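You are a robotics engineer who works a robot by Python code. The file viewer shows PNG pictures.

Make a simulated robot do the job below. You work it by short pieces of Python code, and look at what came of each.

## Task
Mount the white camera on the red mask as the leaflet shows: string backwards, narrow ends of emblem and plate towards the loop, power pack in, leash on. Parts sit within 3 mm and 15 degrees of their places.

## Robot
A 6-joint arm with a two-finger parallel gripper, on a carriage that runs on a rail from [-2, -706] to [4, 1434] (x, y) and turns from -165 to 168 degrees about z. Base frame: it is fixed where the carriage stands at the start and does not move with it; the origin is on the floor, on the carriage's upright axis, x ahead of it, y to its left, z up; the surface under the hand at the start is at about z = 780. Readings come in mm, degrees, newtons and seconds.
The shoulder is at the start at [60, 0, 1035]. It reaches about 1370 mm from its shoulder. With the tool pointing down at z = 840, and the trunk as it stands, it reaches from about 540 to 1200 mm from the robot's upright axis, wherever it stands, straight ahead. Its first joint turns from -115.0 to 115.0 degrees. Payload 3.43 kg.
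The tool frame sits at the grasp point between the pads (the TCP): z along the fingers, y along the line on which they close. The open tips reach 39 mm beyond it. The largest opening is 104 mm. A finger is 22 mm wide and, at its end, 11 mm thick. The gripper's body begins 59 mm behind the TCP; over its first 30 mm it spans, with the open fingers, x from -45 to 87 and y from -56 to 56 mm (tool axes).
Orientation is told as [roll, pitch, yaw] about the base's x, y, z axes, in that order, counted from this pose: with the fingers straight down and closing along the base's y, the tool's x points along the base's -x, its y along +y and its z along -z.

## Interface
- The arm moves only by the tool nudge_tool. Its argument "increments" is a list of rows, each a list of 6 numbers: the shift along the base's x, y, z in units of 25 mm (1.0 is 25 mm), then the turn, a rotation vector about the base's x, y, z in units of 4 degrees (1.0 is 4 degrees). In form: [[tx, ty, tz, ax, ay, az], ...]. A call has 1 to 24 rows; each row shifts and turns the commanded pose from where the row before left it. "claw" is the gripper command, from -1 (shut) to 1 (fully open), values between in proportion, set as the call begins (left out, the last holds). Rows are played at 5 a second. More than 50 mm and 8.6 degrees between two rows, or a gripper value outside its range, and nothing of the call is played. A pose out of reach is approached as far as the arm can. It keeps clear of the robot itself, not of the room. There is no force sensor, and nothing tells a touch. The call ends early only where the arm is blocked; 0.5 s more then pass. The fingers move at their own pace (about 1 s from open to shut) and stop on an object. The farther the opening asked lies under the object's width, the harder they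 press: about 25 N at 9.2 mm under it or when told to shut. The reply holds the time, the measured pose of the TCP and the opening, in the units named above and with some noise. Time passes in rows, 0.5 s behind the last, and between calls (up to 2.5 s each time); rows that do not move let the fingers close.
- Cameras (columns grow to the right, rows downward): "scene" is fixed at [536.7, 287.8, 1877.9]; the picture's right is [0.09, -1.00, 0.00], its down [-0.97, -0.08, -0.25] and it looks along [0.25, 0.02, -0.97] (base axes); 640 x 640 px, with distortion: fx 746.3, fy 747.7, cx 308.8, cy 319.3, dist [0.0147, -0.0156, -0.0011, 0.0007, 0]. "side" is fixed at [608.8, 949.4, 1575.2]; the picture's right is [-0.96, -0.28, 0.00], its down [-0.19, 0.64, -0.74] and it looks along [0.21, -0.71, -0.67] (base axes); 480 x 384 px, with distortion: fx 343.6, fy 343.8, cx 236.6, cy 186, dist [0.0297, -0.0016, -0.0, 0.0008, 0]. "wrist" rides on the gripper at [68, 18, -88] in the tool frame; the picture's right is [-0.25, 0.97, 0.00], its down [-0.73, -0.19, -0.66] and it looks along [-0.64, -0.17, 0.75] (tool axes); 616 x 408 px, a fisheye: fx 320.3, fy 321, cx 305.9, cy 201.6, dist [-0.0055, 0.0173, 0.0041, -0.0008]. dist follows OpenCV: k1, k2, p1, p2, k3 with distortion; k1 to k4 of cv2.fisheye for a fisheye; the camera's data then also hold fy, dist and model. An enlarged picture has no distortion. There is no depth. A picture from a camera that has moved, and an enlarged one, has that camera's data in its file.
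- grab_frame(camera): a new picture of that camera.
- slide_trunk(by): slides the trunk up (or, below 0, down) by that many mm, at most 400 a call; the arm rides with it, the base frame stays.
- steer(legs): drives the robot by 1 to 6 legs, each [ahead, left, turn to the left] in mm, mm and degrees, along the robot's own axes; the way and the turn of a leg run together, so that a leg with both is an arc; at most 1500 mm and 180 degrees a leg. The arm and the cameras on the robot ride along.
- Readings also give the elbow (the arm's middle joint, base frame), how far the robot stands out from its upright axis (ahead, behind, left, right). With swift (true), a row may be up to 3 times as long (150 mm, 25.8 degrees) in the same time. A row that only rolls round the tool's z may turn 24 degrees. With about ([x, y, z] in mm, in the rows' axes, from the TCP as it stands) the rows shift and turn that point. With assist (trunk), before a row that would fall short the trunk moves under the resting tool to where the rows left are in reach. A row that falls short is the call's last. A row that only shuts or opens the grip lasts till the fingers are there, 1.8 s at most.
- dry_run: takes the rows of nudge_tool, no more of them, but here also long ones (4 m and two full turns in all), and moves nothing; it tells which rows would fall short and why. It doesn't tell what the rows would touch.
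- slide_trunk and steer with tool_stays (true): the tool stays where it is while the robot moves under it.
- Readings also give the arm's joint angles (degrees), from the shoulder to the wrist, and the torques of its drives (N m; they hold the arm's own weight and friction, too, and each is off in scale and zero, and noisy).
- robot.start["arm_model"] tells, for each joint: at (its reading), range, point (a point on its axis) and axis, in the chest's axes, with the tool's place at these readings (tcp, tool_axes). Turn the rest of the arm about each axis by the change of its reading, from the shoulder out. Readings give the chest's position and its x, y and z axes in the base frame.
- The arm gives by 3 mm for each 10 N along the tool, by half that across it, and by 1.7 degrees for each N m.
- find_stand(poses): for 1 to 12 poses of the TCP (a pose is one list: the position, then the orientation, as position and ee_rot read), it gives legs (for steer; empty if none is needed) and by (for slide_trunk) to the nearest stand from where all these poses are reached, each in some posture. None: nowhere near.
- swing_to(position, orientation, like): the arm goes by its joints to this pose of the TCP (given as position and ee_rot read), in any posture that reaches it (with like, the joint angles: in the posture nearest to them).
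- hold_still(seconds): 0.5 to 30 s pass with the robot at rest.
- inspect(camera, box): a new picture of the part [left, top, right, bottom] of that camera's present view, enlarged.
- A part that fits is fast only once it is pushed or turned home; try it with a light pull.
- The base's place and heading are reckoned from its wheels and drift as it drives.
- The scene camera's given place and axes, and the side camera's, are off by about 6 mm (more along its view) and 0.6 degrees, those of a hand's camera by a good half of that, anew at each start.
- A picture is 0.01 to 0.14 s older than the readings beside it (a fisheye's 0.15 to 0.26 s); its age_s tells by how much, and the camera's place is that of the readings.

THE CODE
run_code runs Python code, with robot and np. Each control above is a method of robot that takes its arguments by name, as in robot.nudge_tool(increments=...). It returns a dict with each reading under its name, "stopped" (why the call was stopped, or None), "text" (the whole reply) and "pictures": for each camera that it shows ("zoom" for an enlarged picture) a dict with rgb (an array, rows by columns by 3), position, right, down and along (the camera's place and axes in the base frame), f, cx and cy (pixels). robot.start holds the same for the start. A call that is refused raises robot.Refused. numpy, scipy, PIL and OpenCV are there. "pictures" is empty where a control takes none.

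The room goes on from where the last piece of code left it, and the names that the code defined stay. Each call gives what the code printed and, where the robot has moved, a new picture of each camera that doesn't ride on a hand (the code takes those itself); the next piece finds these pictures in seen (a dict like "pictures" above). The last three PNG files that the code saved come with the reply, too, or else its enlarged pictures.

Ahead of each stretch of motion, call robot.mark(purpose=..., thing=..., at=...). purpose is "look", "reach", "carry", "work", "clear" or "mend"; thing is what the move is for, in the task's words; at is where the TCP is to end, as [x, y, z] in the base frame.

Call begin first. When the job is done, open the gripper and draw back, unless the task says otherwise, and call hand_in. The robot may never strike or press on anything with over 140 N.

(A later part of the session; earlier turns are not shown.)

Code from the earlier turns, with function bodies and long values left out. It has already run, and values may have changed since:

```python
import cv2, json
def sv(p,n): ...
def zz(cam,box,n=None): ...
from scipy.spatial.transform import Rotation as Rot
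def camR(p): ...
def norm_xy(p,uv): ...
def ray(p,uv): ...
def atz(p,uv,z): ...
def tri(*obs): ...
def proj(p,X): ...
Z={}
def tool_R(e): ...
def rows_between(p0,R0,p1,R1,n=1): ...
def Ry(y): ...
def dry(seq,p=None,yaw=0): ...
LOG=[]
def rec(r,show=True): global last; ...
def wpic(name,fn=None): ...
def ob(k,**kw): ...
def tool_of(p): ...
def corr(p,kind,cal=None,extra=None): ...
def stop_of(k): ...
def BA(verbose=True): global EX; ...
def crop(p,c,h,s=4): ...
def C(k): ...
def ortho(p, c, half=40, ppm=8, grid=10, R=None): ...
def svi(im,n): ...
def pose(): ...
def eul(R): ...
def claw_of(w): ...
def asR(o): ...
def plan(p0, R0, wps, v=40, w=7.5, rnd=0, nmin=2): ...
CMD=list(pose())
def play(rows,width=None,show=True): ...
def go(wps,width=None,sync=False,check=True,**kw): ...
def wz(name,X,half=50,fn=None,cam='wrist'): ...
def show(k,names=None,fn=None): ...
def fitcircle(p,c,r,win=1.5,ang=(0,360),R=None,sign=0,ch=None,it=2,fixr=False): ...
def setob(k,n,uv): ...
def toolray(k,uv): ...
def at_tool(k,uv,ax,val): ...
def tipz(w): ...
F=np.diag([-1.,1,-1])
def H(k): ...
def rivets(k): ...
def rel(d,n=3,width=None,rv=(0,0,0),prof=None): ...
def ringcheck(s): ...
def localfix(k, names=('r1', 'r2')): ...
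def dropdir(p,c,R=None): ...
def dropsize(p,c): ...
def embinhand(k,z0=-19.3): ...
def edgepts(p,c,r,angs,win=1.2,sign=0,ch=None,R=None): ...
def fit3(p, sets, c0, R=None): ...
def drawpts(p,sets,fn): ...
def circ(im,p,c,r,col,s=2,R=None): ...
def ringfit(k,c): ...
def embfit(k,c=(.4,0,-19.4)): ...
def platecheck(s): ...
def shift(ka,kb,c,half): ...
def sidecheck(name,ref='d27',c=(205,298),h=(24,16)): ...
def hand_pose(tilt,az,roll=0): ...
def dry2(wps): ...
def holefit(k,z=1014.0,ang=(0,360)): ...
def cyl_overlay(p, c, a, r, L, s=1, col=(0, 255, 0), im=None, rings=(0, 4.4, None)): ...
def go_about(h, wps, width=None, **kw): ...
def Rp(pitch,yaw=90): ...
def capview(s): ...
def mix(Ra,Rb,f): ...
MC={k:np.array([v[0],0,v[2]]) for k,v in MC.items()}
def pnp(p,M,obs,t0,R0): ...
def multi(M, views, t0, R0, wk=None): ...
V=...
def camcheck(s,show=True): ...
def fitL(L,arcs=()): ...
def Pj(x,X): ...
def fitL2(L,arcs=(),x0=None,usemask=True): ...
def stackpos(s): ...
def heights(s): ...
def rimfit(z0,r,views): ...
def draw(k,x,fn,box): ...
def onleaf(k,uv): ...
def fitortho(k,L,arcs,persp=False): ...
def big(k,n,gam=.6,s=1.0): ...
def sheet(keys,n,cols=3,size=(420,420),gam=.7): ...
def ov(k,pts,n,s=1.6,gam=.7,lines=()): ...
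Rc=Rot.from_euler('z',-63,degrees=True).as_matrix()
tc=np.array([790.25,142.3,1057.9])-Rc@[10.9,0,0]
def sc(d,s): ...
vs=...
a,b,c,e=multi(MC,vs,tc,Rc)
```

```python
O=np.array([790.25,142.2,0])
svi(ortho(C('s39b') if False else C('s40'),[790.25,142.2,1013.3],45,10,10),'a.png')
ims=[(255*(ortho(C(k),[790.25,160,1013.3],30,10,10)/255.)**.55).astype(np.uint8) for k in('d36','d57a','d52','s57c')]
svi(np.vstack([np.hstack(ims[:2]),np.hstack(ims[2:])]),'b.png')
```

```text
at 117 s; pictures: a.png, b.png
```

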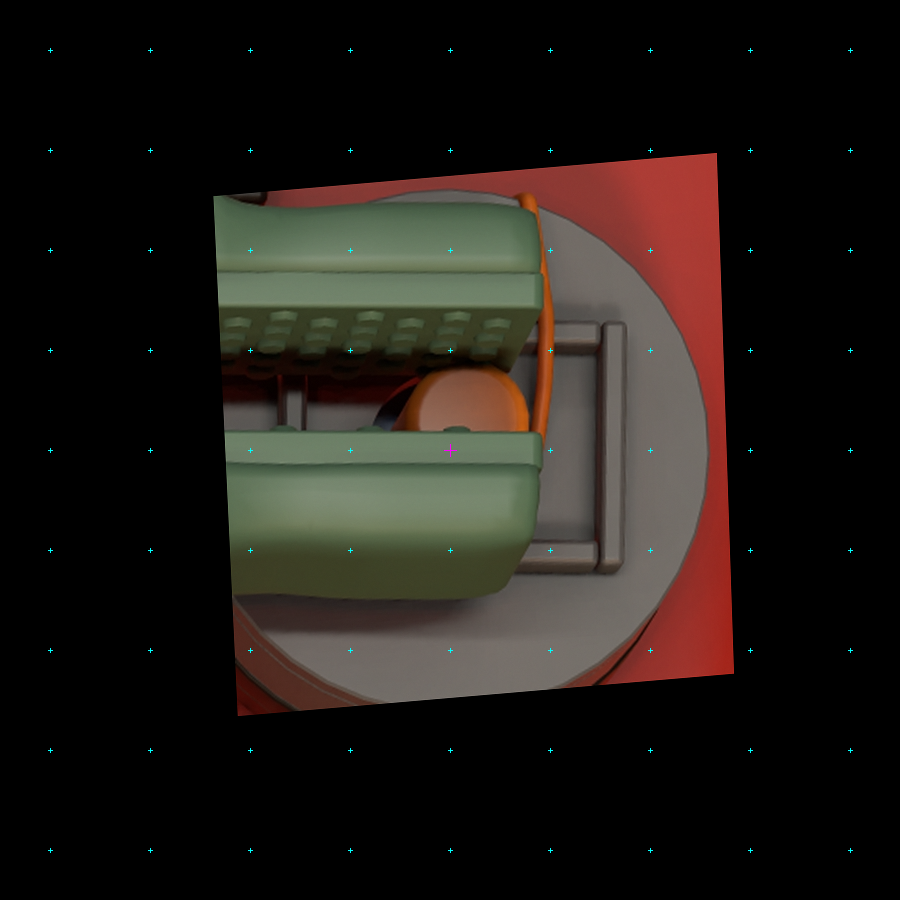

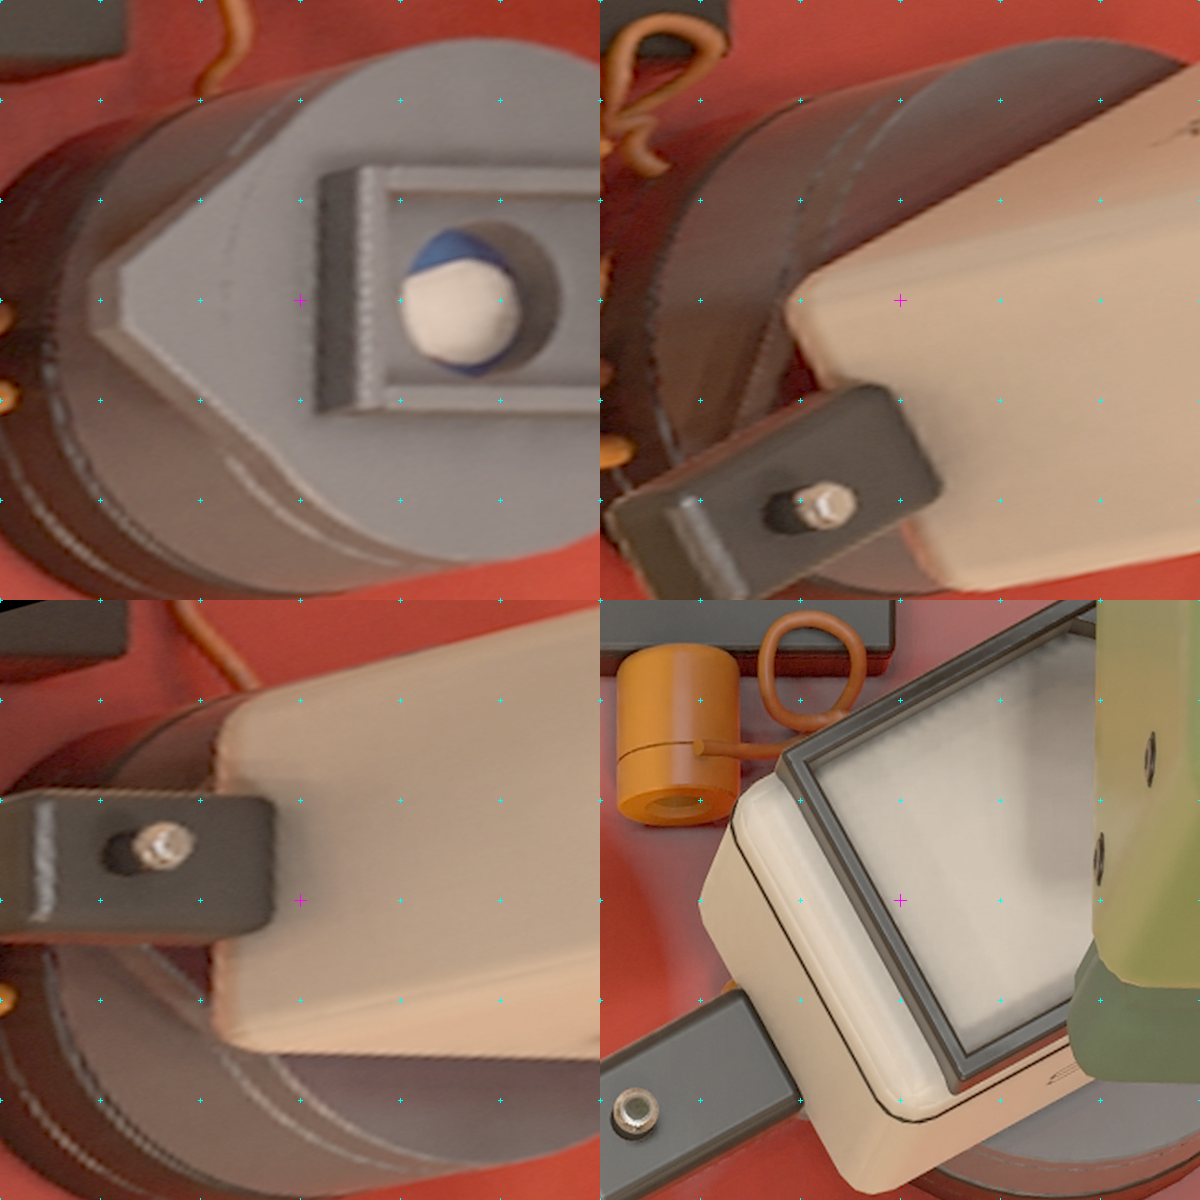

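```python
vw=V[2][1]
def inhand(k,obs,t0=(-11,0,-7),R0=np.eye(3)):
    a,b,e=pnp(H(k),MC,obs,t0,R0); return a,b,e
ref={n:near('w45_cam','w53_cam',uv,22) for n,uv in vw.items()}
a,b,e=inhand('w53_cam',ref); print('ref in hand',a,Rot.from_matrix(b).as_euler('xyz',degrees=True),e,'axis',a+b@[10.9,0,0])
a2,b2,e=inhand('w45_cam',vw); print('ref45 in hand',a2,Rot.from_matrix(b2).as_euler('xyz',degrees=True),e,'axis',a2+b2@[10.9,0,0])
REFH=(a,b)
a3,b3,e=inhand('w57c',vs[3][1],(-11,-5,-50),Rot.from_euler('z',30,degrees=True).as_matrix()); print('now',a3,Rot.from_matrix(b3).as_euler('xyz',degrees=True),e,'axis',a3+b3@[10.9,0,0])
robot.mark(purpose='mend',thing='white camera',at=[790.2,142.6,1066])
Rg=Rot.from_euler('xyz',[0,0,-61.7],degrees=True).as_matrix()@Ry(0)
go([([791.8,144.0,1092],mix(CMD[1],Rg,.85)),([791.6,144.0,1066],Rg)],width=48,rnd=.5)
Z['w58_cam']=zz('wrist',[200,0,410,260],'c.png')
ob={n:near('w45_cam','w58_cam',uv,22) for n,uv in vw.items()}
a3,b3,e=inhand('w58_cam',ob); print('now',a3,Rot.from_matrix(b3).as_euler('xyz',degrees=True),e,'axis',a3+b3@[10.9,0,0]); print({n:(ob[n]-ref[n]).round(1) for n in ob})
```

```text
ref in hand [-10.95  -0.06  -6.79] [ 0.73 -0.09  0.33] 3.8 axis [-0.05  0.   -6.77]
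ref45 in hand [-10.99  -0.06  -6.76] [ 0.87 -0.08  0.33] 3.8 axis [-0.09  0.01 -6.74]
now [-10.19  -4.77 -50.06] [ 1.43 -0.56 29.84] 1.8 axis [ -0.74   0.65 -49.96]
6 rows
t 118.7 pos [790.8, 142.1, 1065.1] rot [0.2, 0.0, -61.6] w 48.0 stop None 
  q [16.0, 32.1, 0.0, 106.7, 0.0, 40.9, 70.6] tq [2.3, -50.04, 0.53, -9.95, 0.08, -0.12, -0.45]
  cam-pose [ 788.77  142.11 1066.69] [  0.32  -0.25 -61.62] lag(cmd-is) [ 2.83  1.89 -0.69] [ 0.06  0.4  -0.09]
now [-11.07  -1.16  -5.42] [ 7.54 -0.12  0.53] 51.7 axis [-0.17 -1.06 -5.4 ]
{'bBL': array([-4.1,  3.3]), 'bBR': array([-3.4,  5. ]), 'bFR': array([-29. , -11.9]), 'bFL': array([-17.5,  62.1]), 'g2': array([ 43.9, -41.7]), 'btn': array([-1.4,  2.9]), 'pin': array([-6.3,  5.3])}
at 119 s; pictures: scene, side, c.png
```

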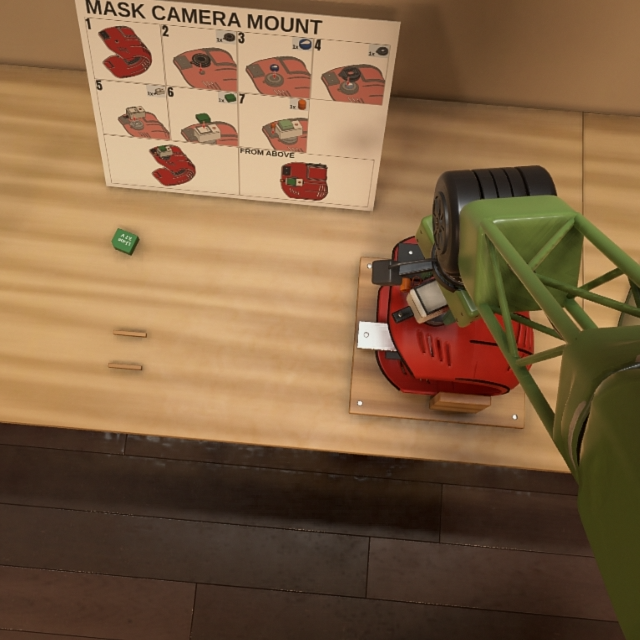

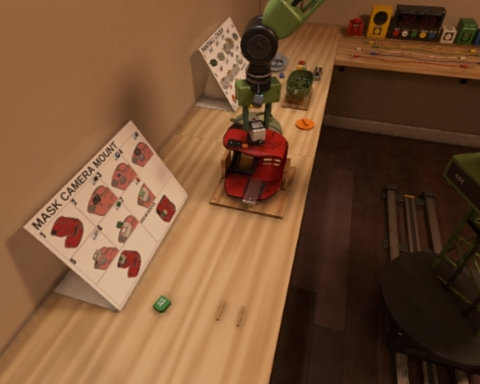

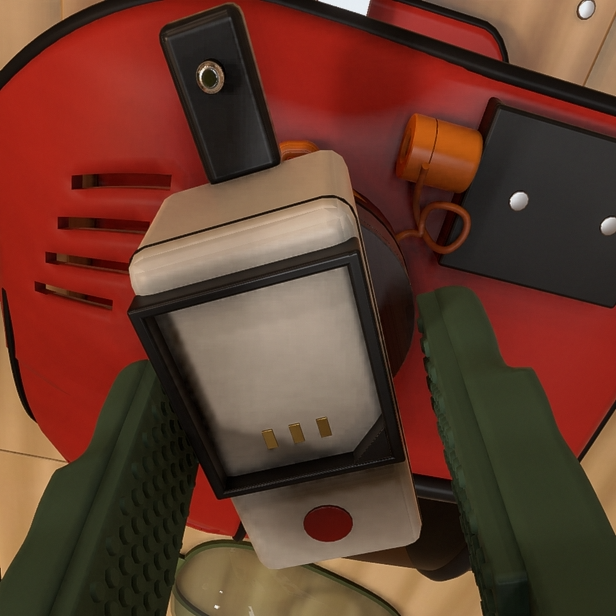

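```python
ob={n:near('w45_cam','w58_cam',uv,16,12) for n,uv in vw.items()}; print({n:(ob[n]-ref[n]).round(1) for n in ob})
def relref(ob):
    # pose against the earlier grip, from the shifts of the features only
    p=H('w53_cam'); o={n:proj(p,REFH[0]+REFH[1]@MC[n])[0]+ob[n]-ref[n] for n in ob}
    a,b,e=pnp(p,MC,o,*REFH); print('shift of axis top',a+b@[10.9,0,0]-(REFH[0]+REFH[1]@[10.9,0,0]),'at pads',a+b@[10.9,0,-12]-(REFH[0]+REFH[1]@[10.9,0,-12]),'turn',Rot.from_matrix(b@REFH[1].T).as_rotvec(degrees=True),e)
relref(ob)
```

```text
Traceback (most recent call last):
  File "code122", line 1, in <module>
    ob={n:near('w45_cam','w58_cam',uv,16,12) for n,uv in vw.items()}; print({n:(ob[n]-ref[n]).round(1) for n in ob})
          ~~~~^^^^^^^^^^^^^^^^^^^^^^^^^^^^^^
  File "code94", line 9, in near
    sx=(m[l[1],l[0]+1]-m[l[1],l[0]-1])/2/(2*v-m[l[1],l[0]+1]-m[l[1],l[0]-1]); sy=(m[l[1]+1,l[0]]-m[l[1]-1,l[0]])/2/(2*v-m[l[1]+1,l[0]]-m[l[1]-1,l[0]])
                                                                                  ~^^^^^^^^^^^^^
IndexError: index 25 is out of bounds for axis 0 with size 25
at 119 s; pictures: none, as the robot has not moved
```

```python
good=('bBL','bBR','btn','pin','g2')
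def relref(k):
    hs={'g2':10,'bBL':14,'bBR':14,'btn':27,'pin':18}
    r0={n:near('w45_cam','w53_cam',vw[n],hs[n],12) for n in good}; ob={n:near('w45_cam',k,vw[n],hs[n],12) for n in good}; print({n:(ob[n]-r0[n]).round(1) for n in ob})
    p=H('w53_cam'); o={n:proj(p,REFH[0]+REFH[1]@MC[n])[0]+ob[n]-r0[n] for n in ob}
    a,b,e=pnp(p,MC,o,*REFH); print('shift of axis top',a+b@[10.9,0,0]-(REFH[0]+REFH[1]@[10.9,0,0]),'at pads',a+b@[10.9,0,-12]-(REFH[0]+REFH[1]@[10.9,0,-12]),'turn',Rot.from_matrix(b@REFH[1].T).as_rotvec(degrees=True),e)
relref('w58_cam')
```

```text
{'bBL': array([-4.1,  3.4]), 'bBR': array([-5.9, -1.9]), 'btn': array([-1.4,  3. ]), 'pin': array([-6.3,  5.3]), 'g2': array([-2.3,  3.7])}
shift of axis top [-0.06 -0.6   0.64] at pads [ 0.11 -0.71  0.64] turn [-0.51 -0.82  0.08] 3.9
at 119 s; pictures: none, as the robot has not moved
```

```python
good=('bBL','btn','pin','g2'); relref('w58_cam')
hy=CMD[1]@F@np.array([0,1.,0]); print(hy)
robot.mark(purpose='mend',thing='white camera',at=[790.2,142.3,1066])
play([[float(x) for x in np.r_[-0.55*hy/25,0,0,0]],[0]*6,[0]*6],width=0)
Z['w59_cam']=zz('wrist',[200,0,410,260],'c.png'); relref('w59_cam')
Z['d59a']=zz('side',[244,134,266,152]); sheet(['d57a','d59a'],'a.png',cols=2,size=(640,512),gam=.6)
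```

```text
{'bBL': array([-4.1,  3.4]), 'btn': array([-1.4,  3. ]), 'pin': array([-6.3,  5.3]), 'g2': array([-2.3,  3.7])}
shift of axis top [ 0.35 -0.47  0.42] at pads [ 0.36 -0.62  0.42] turn [-0.72 -0.04  0.34] 0.2
[ 0.88  0.47 -0.  ]
t 119.9 pos [790.7, 141.3, 1065.3] rot [0.2, -0.1, -61.2] w 35.8 stop None 
  q [16.0, 32.0, 0.0, 106.7, 0.0, 41.0, 70.2] tq [1.52, -50.42, 0.54, -11.26, 0.27, -0.28, -0.4]
  cam-pose [ 789.67  142.24 1064.75] [  0.21  -0.18 -61.2 ] lag(cmd-is) [1.45 1.5  1.25] [ 0.06  0.27 -0.5 ]
{'bBL': array([0.7, 4. ]), 'btn': array([0.9, 1.6]), 'pin': array([1.1, 5.1]), 'g2': array([1.1, 2.1])}
shift of axis top [ 0.72  0.01 -0.29] at pads [ 0.72 -0.02 -0.29] turn [-0.14 -0.    0.06] 0.1
at 120 s; pictures: scene, side, c.png, a.png
```

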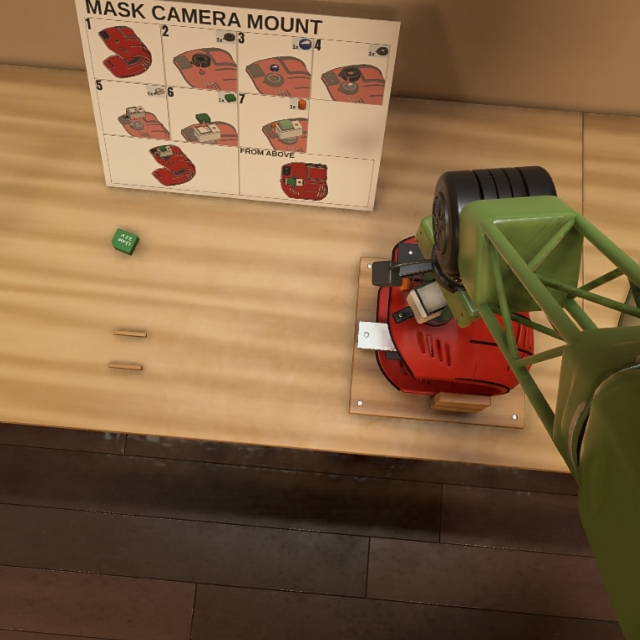

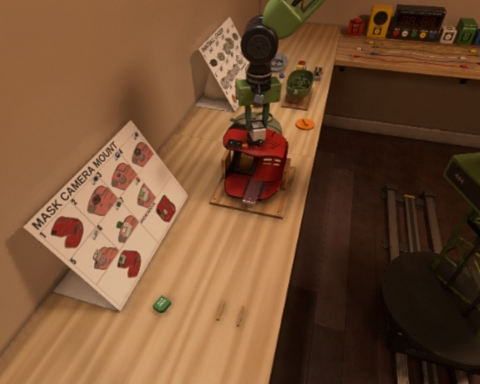

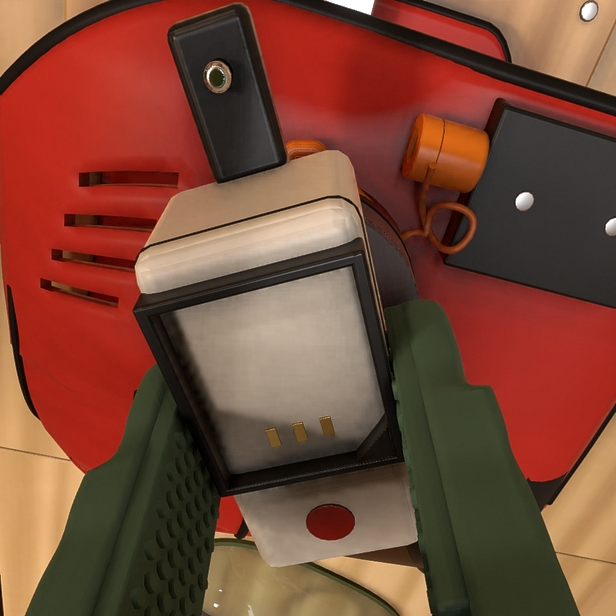

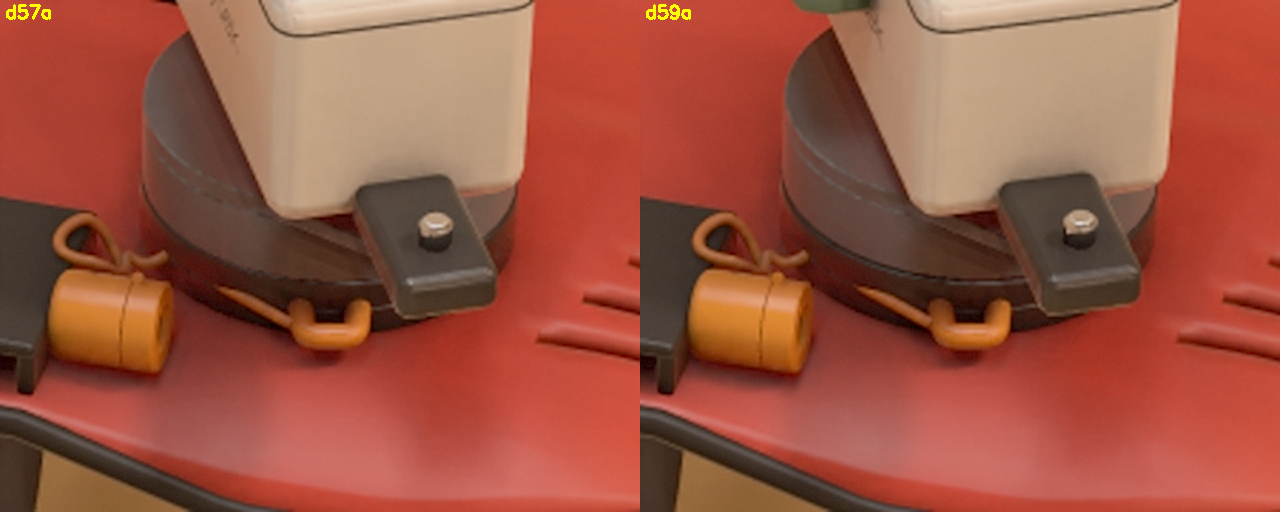

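```python
robot.mark(purpose='mend',thing='white camera and plate',at=[790.2,142.3,1107])
Rg2=Ry(-77)
go([(CMD[0]+[0,0,10],CMD[1]),(CMD[0]+[0,0,42],Rg2)],v=9,w=5)
Z['d60a']=zz('side',[244,134,266,152]); Z['d60b']=zz('side',[238,112,276,152]); Z['w60']=zz('wrist',[230,0,400,170]); Z['s60']=zz('scene',[390,268,450,328])
big('d60a','a.png',s=2); sheet(['d60b','w60','s60'],'b.png',cols=3,size=(520,540))
```

```text
6 rows
t 121.5 pos [789.1, 140.2, 1107.1] rot [0.3, 0.0, -76.5] w 35.8 stop None 
  q [16.1, 29.8, 0.0, 104.8, -0.1, 45.1, 85.5] tq [1.5, -49.24, 1.24, -11.47, 0.02, -0.11, -0.45]
  cam-pose [ 788.99  140.54 1107.14] [  0.31  -0.2  -76.66] lag(cmd-is) [2.12 3.2  0.86] [ 0.12  0.35 -0.34]
at 121 s; pictures: scene, side, a.png, b.png
```

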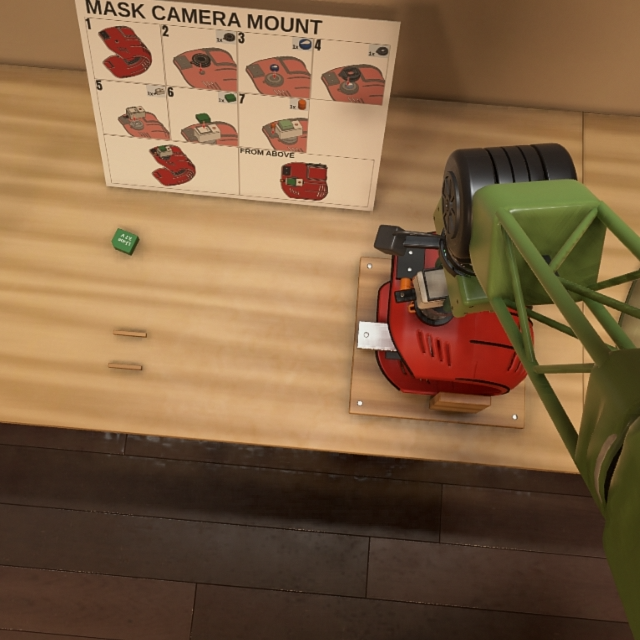

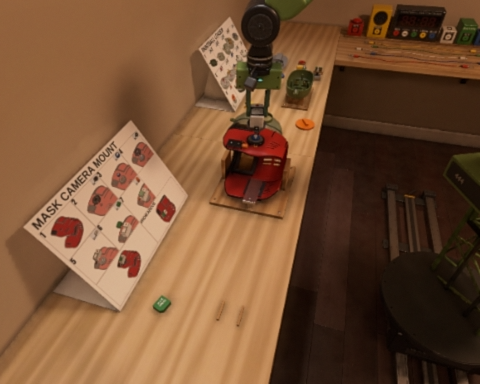

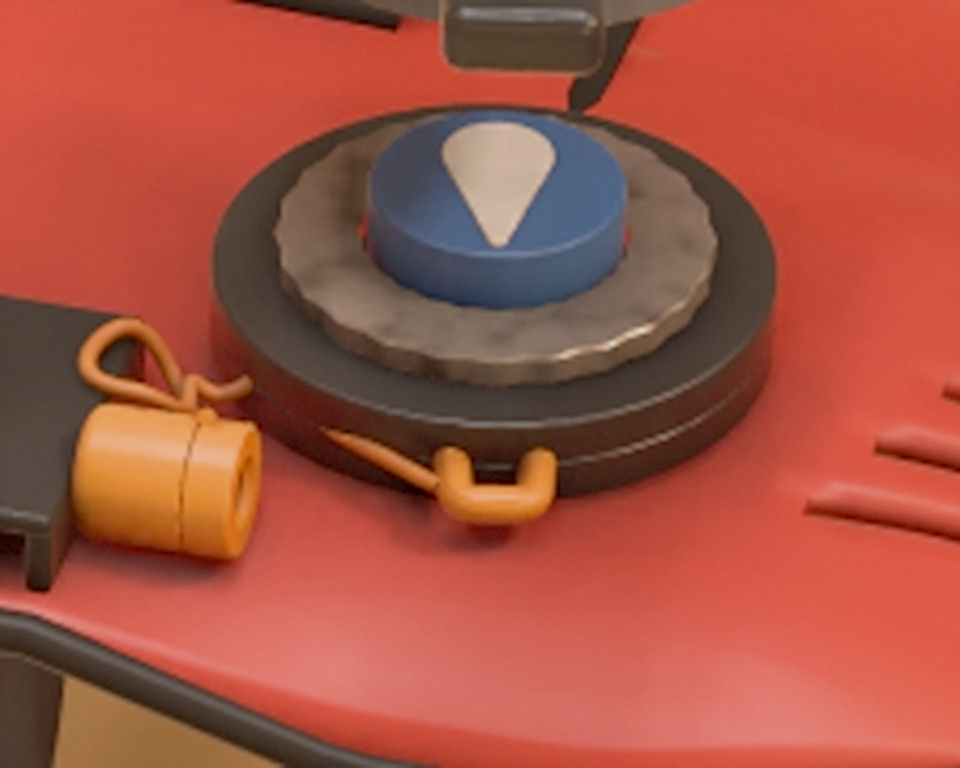

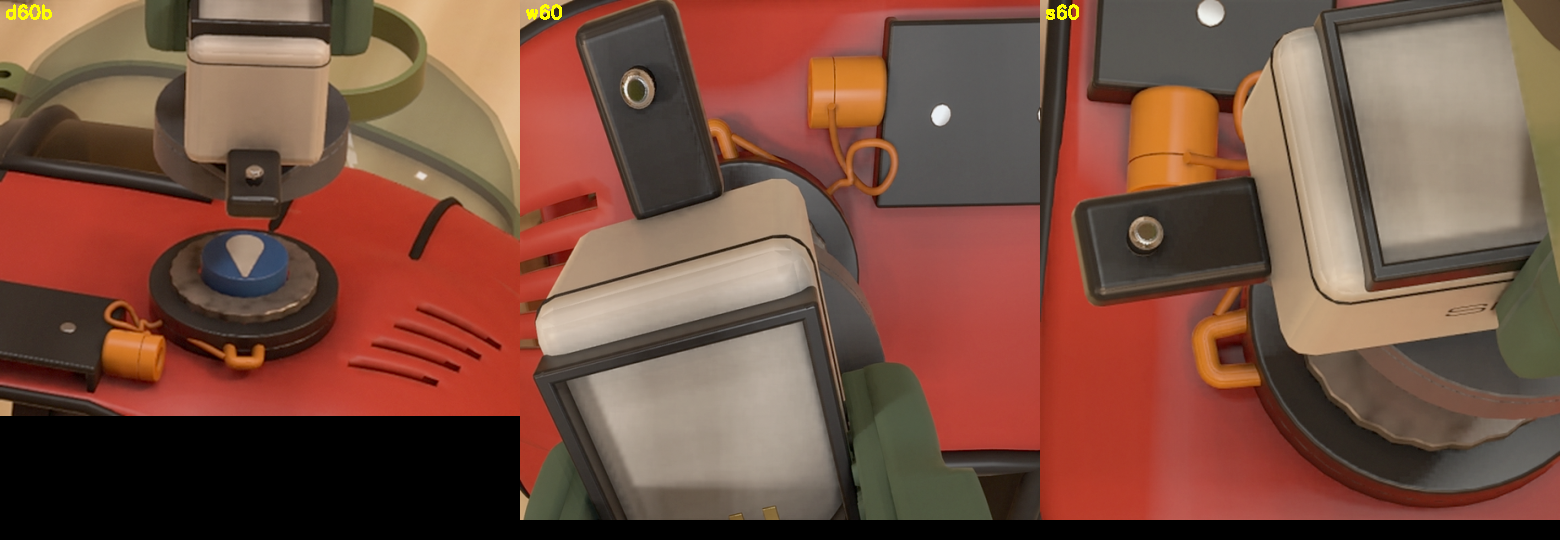

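```python
Z['s60z']=zz('scene',[404,296,444,336])
ims=[(255*(ortho(C(k),[787,172,997],14,20,0)/255.)**.7).astype(np.uint8) for k in('s20_mask','s60z')]
for im in ims:
    for a in(90,105):
        for off in(-5.5,0,5.5):
            d=np.array([np.cos(np.radians(a)),np.sin(np.radians(a))]); n=np.array([-d[1],d[0]])
            P=[O[:2]+d*r+n*off for r in(20,40)]; uv=[(int((14-(p[1]-172))*20),int((14-(p[0]-787))*20)) for p in P]; cv2.line(im,uv[0],uv[1],(0,255,0) if a==90 else (0,255,255),1,cv2.LINE_AA)
ims2=[(255*(ortho(C(k),[790.25,142.2,1008],14,20,0)/255.)**.7).astype(np.uint8) for k in('d19','d60a')]
for im in ims2:
    for a in(90,105):
        d=np.array([np.cos(np.radians(a)),np.sin(np.radians(a))]); cv2.line(im,(int(280+280*d[1]),int(280+280*d[0])),(int(280-280*d[1]),int(280-280*d[0])),(0,255,0) if a==90 else (0,255,255),1,cv2.LINE_AA)
svi(np.vstack([np.hstack(ims),np.hstack(ims2)]),'a.png')
sheet(['s_plate','d_plate','w2_plate','w20_plate','w22_pl','w24_pl'],'b.png',cols=3,size=(480,480))
```

```text
at 121 s; pictures: a.png, b.png
```

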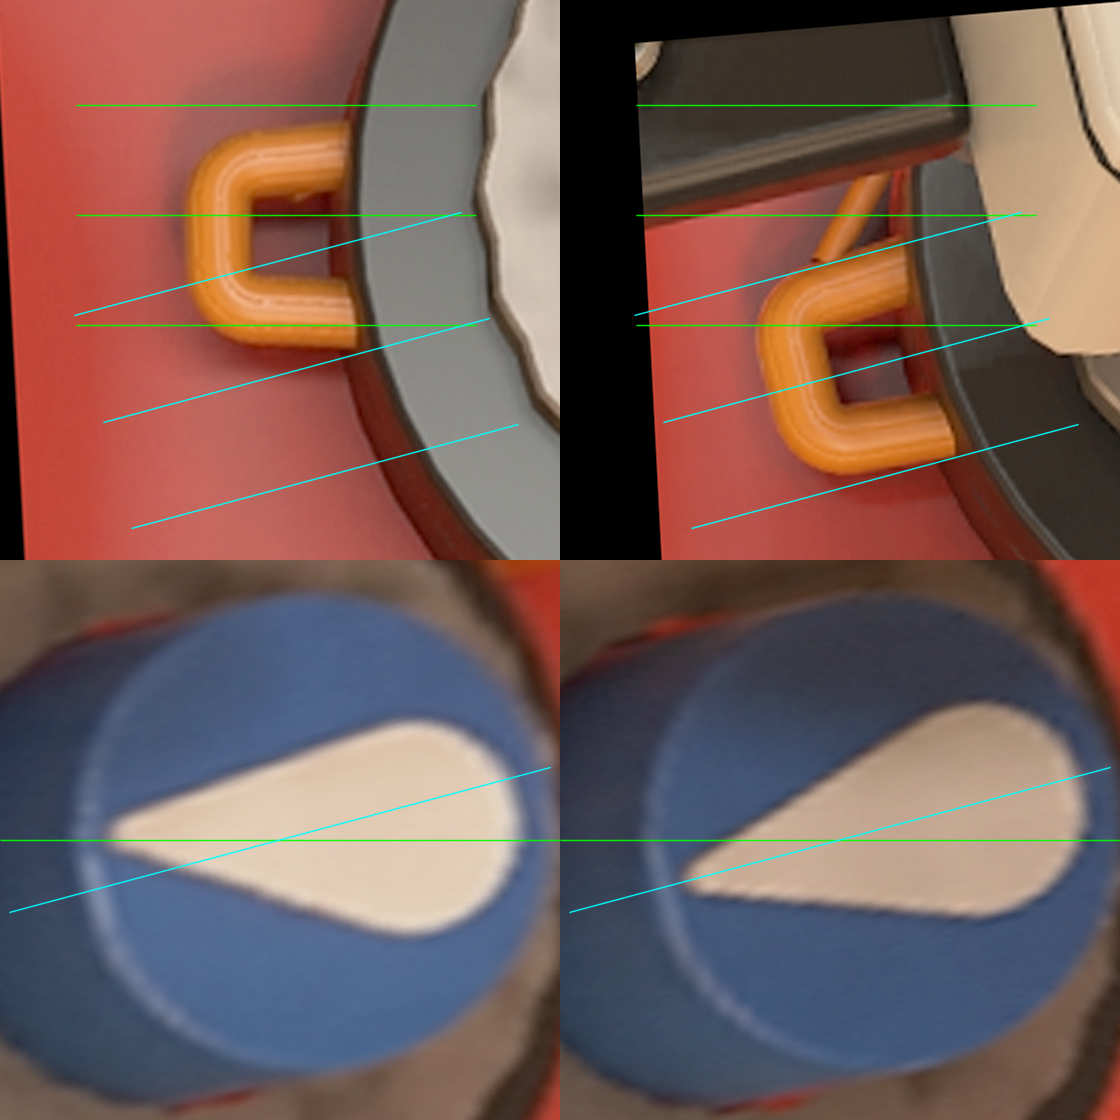

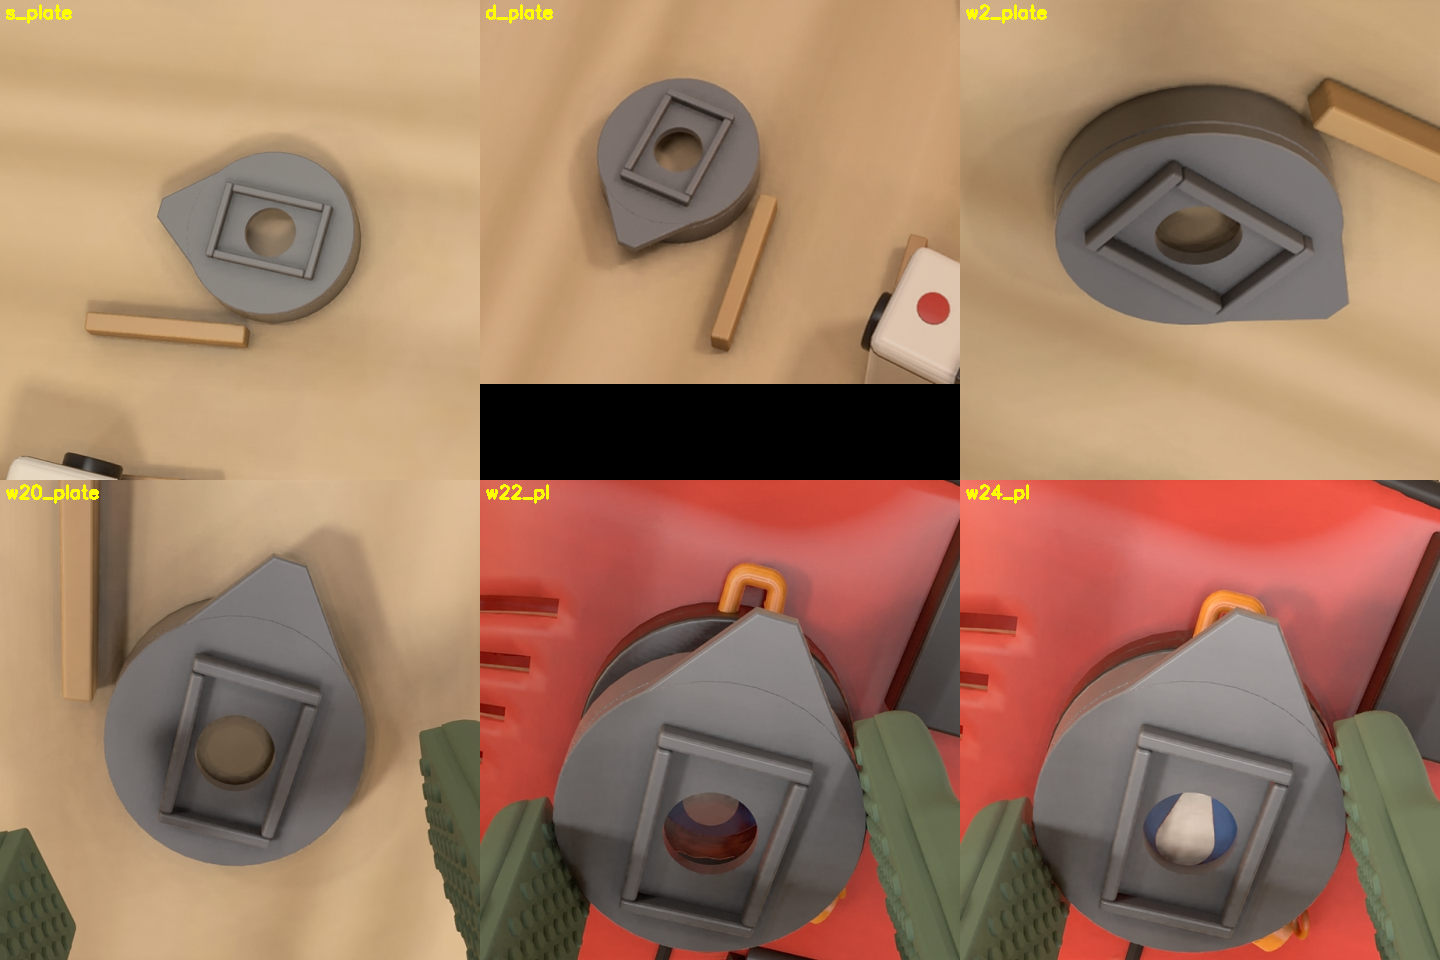

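```python
for l in LOG:
    if 45<l['clock']<105: print(l['clock'],l['position'],l['ee_rot'],'w',l['gripper_width'],l['joint angles'],l['joint torques'][1])
Z['s60c']=zz('scene',[392,272,422,302]); Z['d60c']=zz('side',[240,138,256,151]); Z['w60c']=zz('wrist',[310,5,380,75])
sheet(['s60c','d60c','w60c'],'a.png',cols=3,size=(640,640))
```

```text
45.1 [790.3, 142.9, 1062.4] [0.3, 0.3, -129.3] w 29.4 [15.9, 32.2, 0.0, 106.7, 0.0, 40.8, 138.4] -51.14
48.3 [797.6, 530.2, 856.3] [0.4, 0.0, -67.7] w 63.8 [-9.2, 53.5, 0.0, 89.2, -0.2, 36.9, 102.1] -68.25
49.7 [798.8, 531.7, 815.0] [0.4, 0.0, -67.8] w 63.8 [-9.3, 56.1, 0.0, 89.2, -0.2, 34.3, 102.2] -69.69
50.7 [798.8, 531.6, 815.1] [0.4, 0.0, -67.8] w 52.4 [-9.3, 56.1, 0.0, 89.2, -0.2, 34.3, 102.2] -68.79
54.2 [790.3, 140.1, 1049.0] [0.3, 0.3, -60.3] w 52.4 [16.2, 33.0, 0.0, 107.3, 0.5, 39.6, 68.7] -51.76
55.5 [790.1, 141.4, 1036.2] [0.2, 0.2, -60.3] w 52.4 [16.1, 33.9, 0.0, 107.7, 0.4, 38.4, 68.8] -45.98
57.1 [792.7, 140.8, 1042.4] [0.5, 0.0, -59.8] w 52.4 [16.1, 33.5, 0.0, 107.4, 0.5, 38.6, 68.3] -53.2
58.5 [790.2, 141.0, 1035.4] [0.6, 0.0, -59.8] w 52.4 [16.1, 33.8, 0.0, 108.0, 0.5, 37.7, 68.3] -38.19
59.5 [790.3, 140.8, 1038.8] [0.7, 0.0, -59.9] w 52.4 [16.1, 33.5, 0.0, 108.1, 0.4, 37.7, 68.4] -52.33
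62.4 [789.9, 141.1, 1030.4] [0.5, 0.1, -59.9] w 52.4 [16.1, 34.2, 0.0, 108.1, 0.3, 37.4, 68.4] -35.97
63.1 [789.8, 141.1, 1030.5] [0.4, 0.2, -59.9] w 52.4 [16.1, 34.1, 0.0, 108.1, 0.4, 37.4, 68.4] -48.17
63.6 [789.8, 141.1, 1030.5] [0.4, 0.2, -59.9] w 52.4 [16.1, 34.1, 0.0, 108.1, 0.4, 37.4, 68.4] -49.94
64.1 [789.8, 141.1, 1030.5] [0.4, 0.2, -59.9] w 52.4 [16.1, 34.1, 0.0, 108.1, 0.4, 37.4, 68.4] -53.43
64.6 [789.8, 141.1, 1030.5] [0.4, 0.2, -59.9] w 52.4 [16.1, 34.1, 0.0, 108.1, 0.4, 37.4, 68.4] -56.33
66.1 [792.3, 141.8, 1075.6] [0.4, 0.2, -59.9] w 58.4 [16.1, 31.6, 0.0, 106.1, 0.4, 42.0, 68.4] -51.63
67.8 [819.1, 110.5, 1040.1] [0.3, 0.1, -59.1] w 27.3 [18.7, 35.0, 0.0, 104.4, 0.4, 40.3, 65.3] -53.22
68.8 [817.6, 113.4, 1019.8] [0.3, 0.1, -59.1] w 27.3 [18.6, 36.2, 0.0, 105.2, 0.5, 38.4, 65.3] -54.39
69.6 [817.6, 113.3, 1019.8] [0.3, 0.1, -59.1] w 14.9 [18.6, 36.2, 0.0, 105.2, 0.5, 38.4, 65.3] -54.59
72.7 [851.1, 129.0, 1018.9] [0.4, 0.4, 0.1] w 14.9 [17.8, 38.4, 0.0, 100.0, 0.5, 41.9, 6.7] -54.58
76.8 [845.1, 116.0, 1037.9] [0.4, 0.2, 90.5] w 27.1 [18.4, 36.9, 0.0, 100.5, -0.3, 43.1, -83.7] -55.62
78.0 [836.8, 117.3, 1017.4] [0.5, 0.3, 78.0] w 21.0 [18.3, 37.7, 0.0, 102.2, -0.2, 40.7, -71.1] -54.89
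78.8 [838.5, 116.4, 1016.4] [0.5, 0.3, 78.0] w 12.1 [18.3, 37.7, 0.0, 102.2, -0.2, 40.7, -71.2] -55.85
82.2 [790.0, 159.5, 1044.3] [127.3, 89.7, -143.1] w 12.1 [-0.3, 51.1, 0.0, 102.0, -66.9, 101.5, -24.9] -63.65
89.1 [791.0, 159.2, 1030.2] [152.0, 89.3, -118.3] w 12.1 [-0.3, 52.2, 0.0, 102.0, -66.9, 101.4, -24.0] -56.21
91.1 [790.8, 159.3, 1030.2] [167.0, 89.2, -103.2] w 12.1 [-0.3, 52.2, 0.0, 102.0, -67.0, 101.5, -23.8] -52.3
93.7 [840.5, 186.4, 1021.0] [121.3, 89.4, -149.1] w 12.1 [-0.5, 55.4, 0.0, 93.3, -67.6, 103.3, -29.1] -65.55
95.0 [841.7, 199.0, 1027.9] [113.2, 89.6, -157.3] w 21.2 [-1.3, 55.1, 0.0, 92.4, -67.1, 104.1, -30.1] -67.21
99.1 [673.1, 581.3, 877.5] [0.2, -4.5, -9.2] w 54.3 [-17.8, 48.0, 0.0, 101.0, -7.2, 28.3, 58.4] -60.91
100.3 [678.1, 580.1, 831.2] [0.2, -4.4, -9.2] w 54.3 [-17.5, 51.3, 0.0, 100.9, -7.9, 25.1, 58.9] -65.23
101.4 [678.1, 580.0, 831.2] [0.2, -4.5, -9.2] w 35.9 [-17.5, 51.3, 0.0, 100.9, -8.0, 25.1, 58.9] -64.18
at 121 s; pictures: a.png
```

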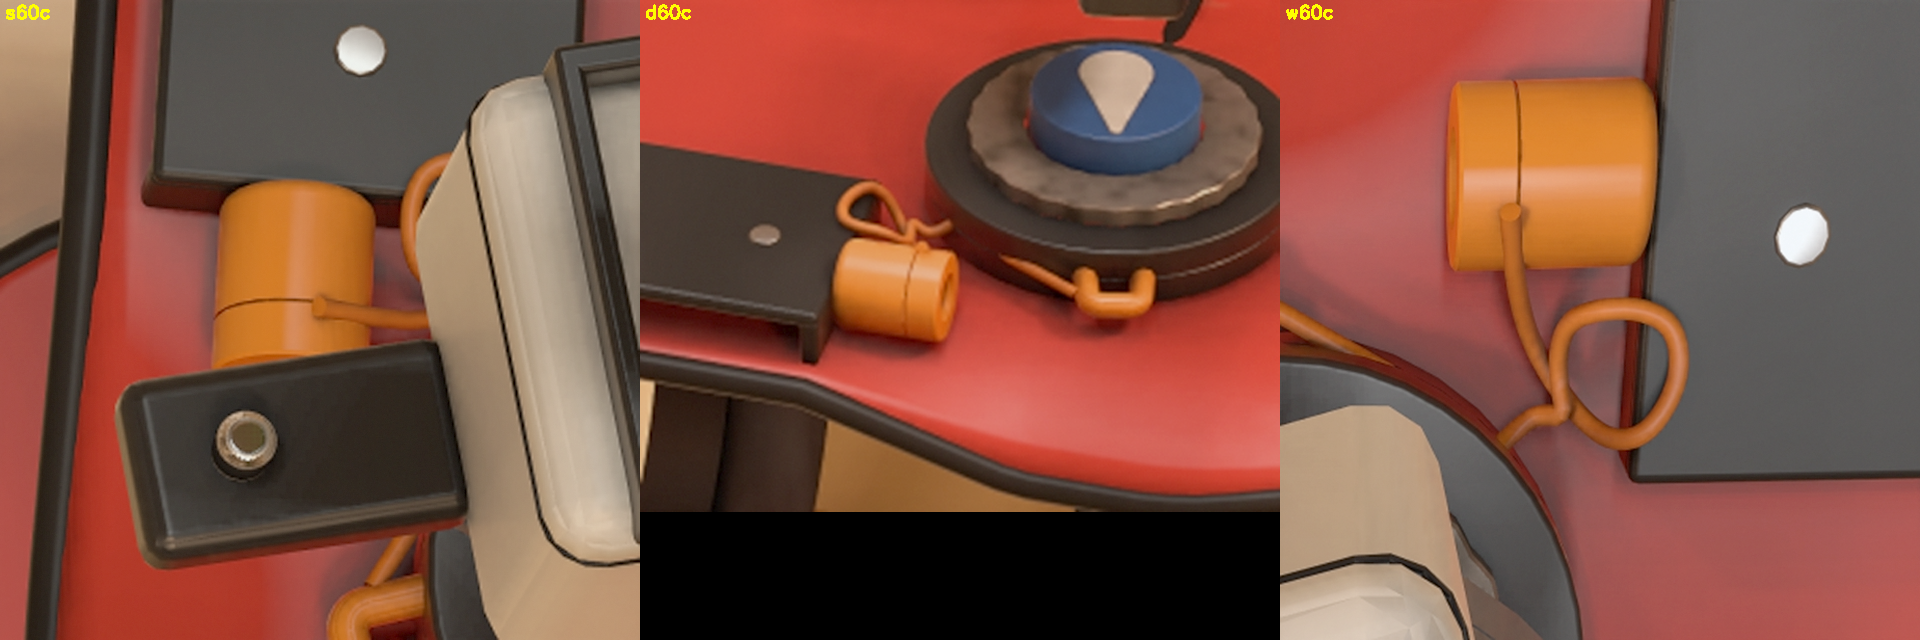

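```python
def cylpts(c,a,r=6,L=15):
    a=np.array(a,float); a/=np.linalg.norm(a); u=np.cross(a,[0,0,1.]) if abs(a[2])<.9 else np.cross(a,[0,1.,0]); u/=np.linalg.norm(u); v=np.cross(a,u); th=np.linspace(0,2*np.pi,49)
    return [np.array(c)+a*s+r*(np.cos(th)[:,None]*u+np.sin(th)[:,None]*v) for s in(-L/2,L/2,L/2-4.2)]
# seam line end (string's foot) in three views
X,e=tri((C('s60c'),(318,306)),(C('d60c'),((918-640)*.75,245*.75))); print('string foot',X,e)
print(atz(C('s60c'),(296,300),1004),atz(C('d60c'),((950-640)*.75,296*.75),998))
c0=np.array([812.3,180.3,997.6])
ims=[ov(k,[],None,s=s,lines=cylpts(c0,[-1,0.02,0])) for k,s in(('s60c',1),('d60c',4/3),('w60c',640/616))]
svi(np.hstack([np.pad(i,((0,640-i.shape[0]),(0,0),(0,0))) for i in ims]),'a.png')
svi((255*(ortho(C('s60'),[810,175,1000.3],30,14,10)/255.)**.7).astype(np.uint8),'b.png')
```

```text
string foot [ 808.39  179.21 1005.32] [0.3, 0.3]
[ 808.84  180.83 1004.  ] [803.97 179.5  998.  ]
at 121 s; pictures: a.png, b.png
```

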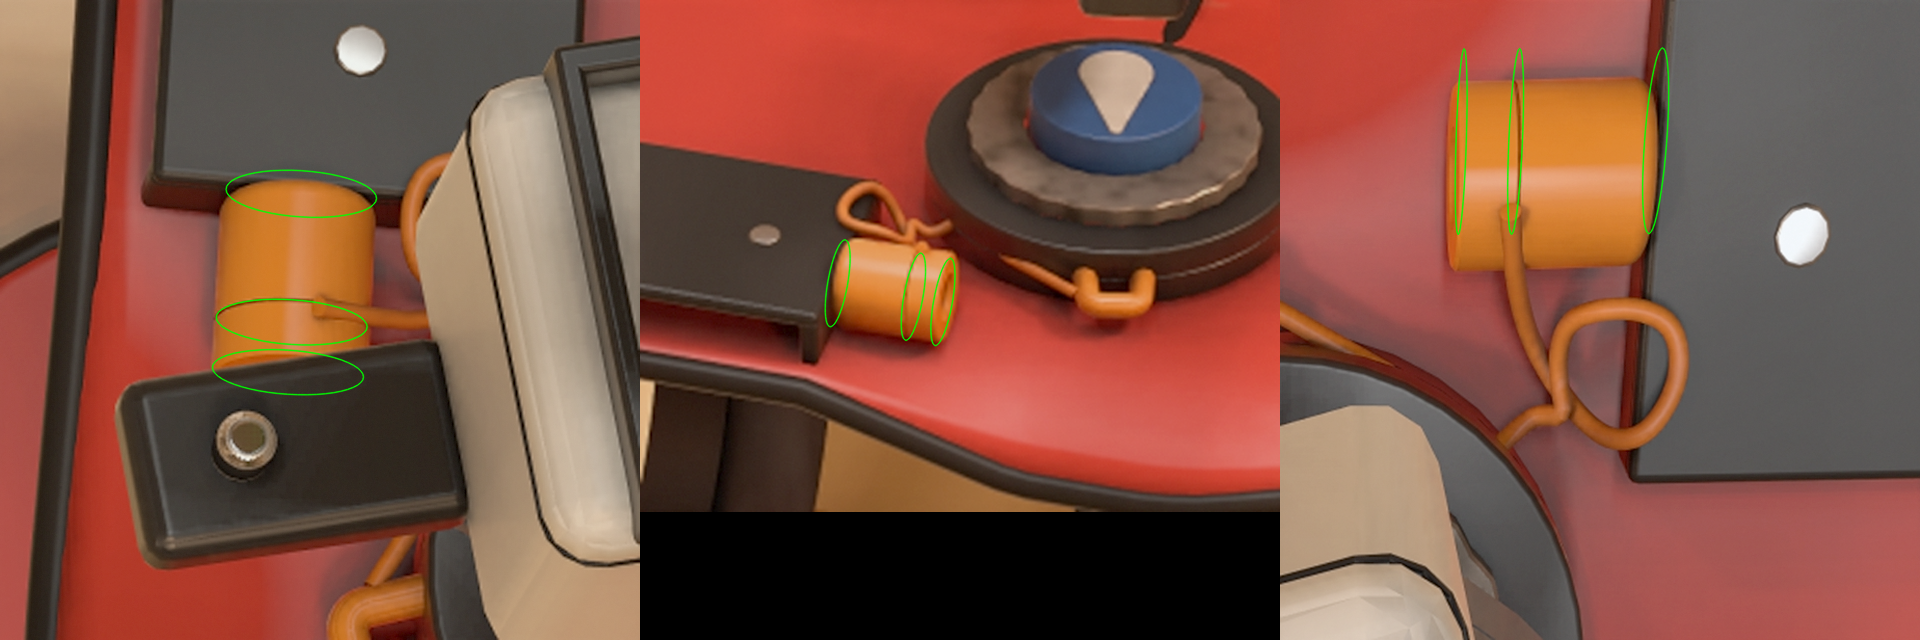

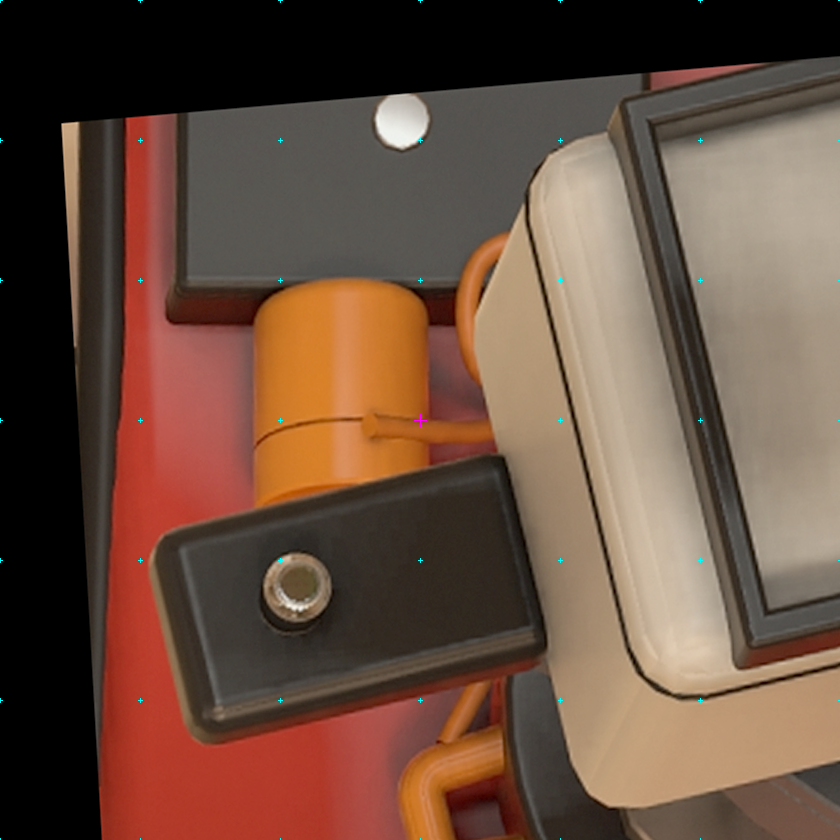

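```python
robot.mark(purpose='mend',thing='white camera and plate',at=[790,345,844])
Rk=CMD[1].copy()
go([([791,280,1100],Rk),([791,346,1010],Rk),([791,346,850],Rk)],v=42,rnd=.7)
r=rel([0,0,-5.5],prof=[1,.6])
Z['d61']=zz('side',[200,190,260,238],'a.png')
```

```text
12 rows
t 124.3 pos [790.5, 344.6, 849.7] rot [0.4, 0.4, -76.5] w 35.8 stop None 
  q [1.6, 49.0, 0.0, 104.0, 0.5, 26.7, 99.4] tq [3.29, -62.01, 0.35, -8.21, 0.05, -0.21, -0.37]
  cam-pose [790.61 344.25 850.4 ] [  0.22   0.11 -76.61] lag(cmd-is) [ 0.39  1.75 -0.4 ] [-0.15  0.19 -0.39]
t 125.1 pos [789.4, 342.8, 844.5] rot [0.3, 0.4, -76.5] w 35.8 stop None 
  q [1.7, 49.3, 0.0, 104.3, 0.5, 26.2, 99.3] tq [1.47, -63.52, -0.13, -8.08, 0.21, -0.01, -0.42]
  cam-pose [789.37 344.19 844.12] [  0.17   0.28 -76.53] lag(cmd-is) [1.63 1.81 0.38] [-0.31  0.1  -0.47]
at 125 s; pictures: scene, side, a.png
```

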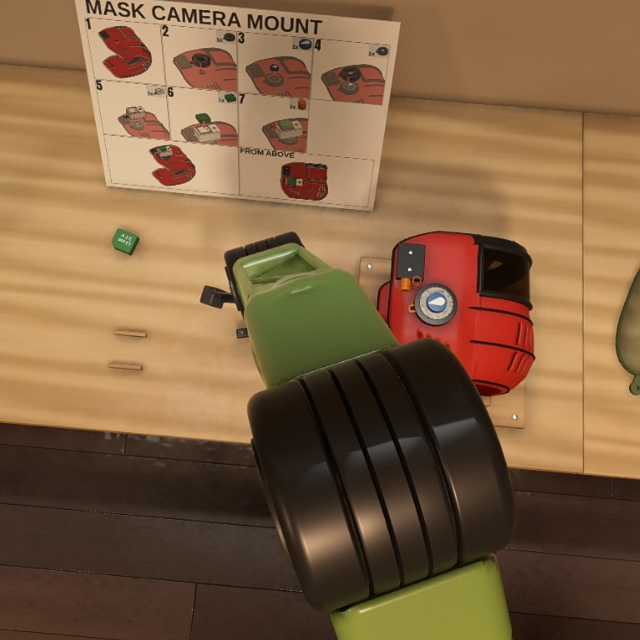

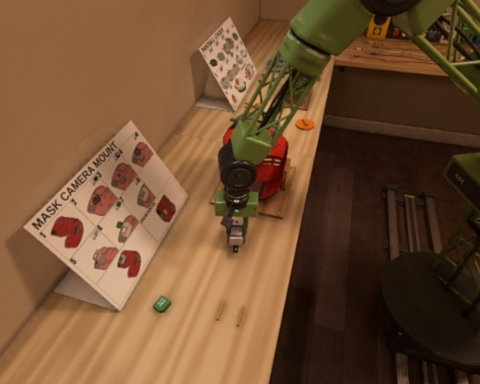

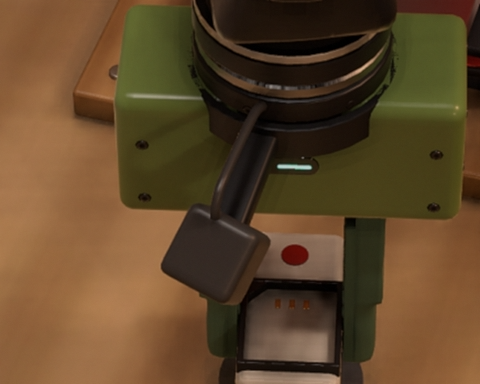

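```python
Z['d61']=zz('side',[220,228,254,256]); Z['s61p']=zz('scene',[228,318,258,348]); Z['s61']=zz('scene',[390,262,460,332]); Z['w61']=zz('wrist',[230,0,400,170])
sheet(['d61','s61p','w61'],'a.png',cols=3,size=(560,560)); svi((255*(ortho(C('s61'),[805,160,1000.3],45,11,10)/255.)**.7).astype(np.uint8),'b.png')
print(tri((C('s_plate'),(270*640/480,231*640/480)),(C('d_plate'),(680-480,150))))
```

```text
(array([798.86, 532.88, 793.74]), [0.5, 0.5])
at 125 s; pictures: a.png, b.png
```

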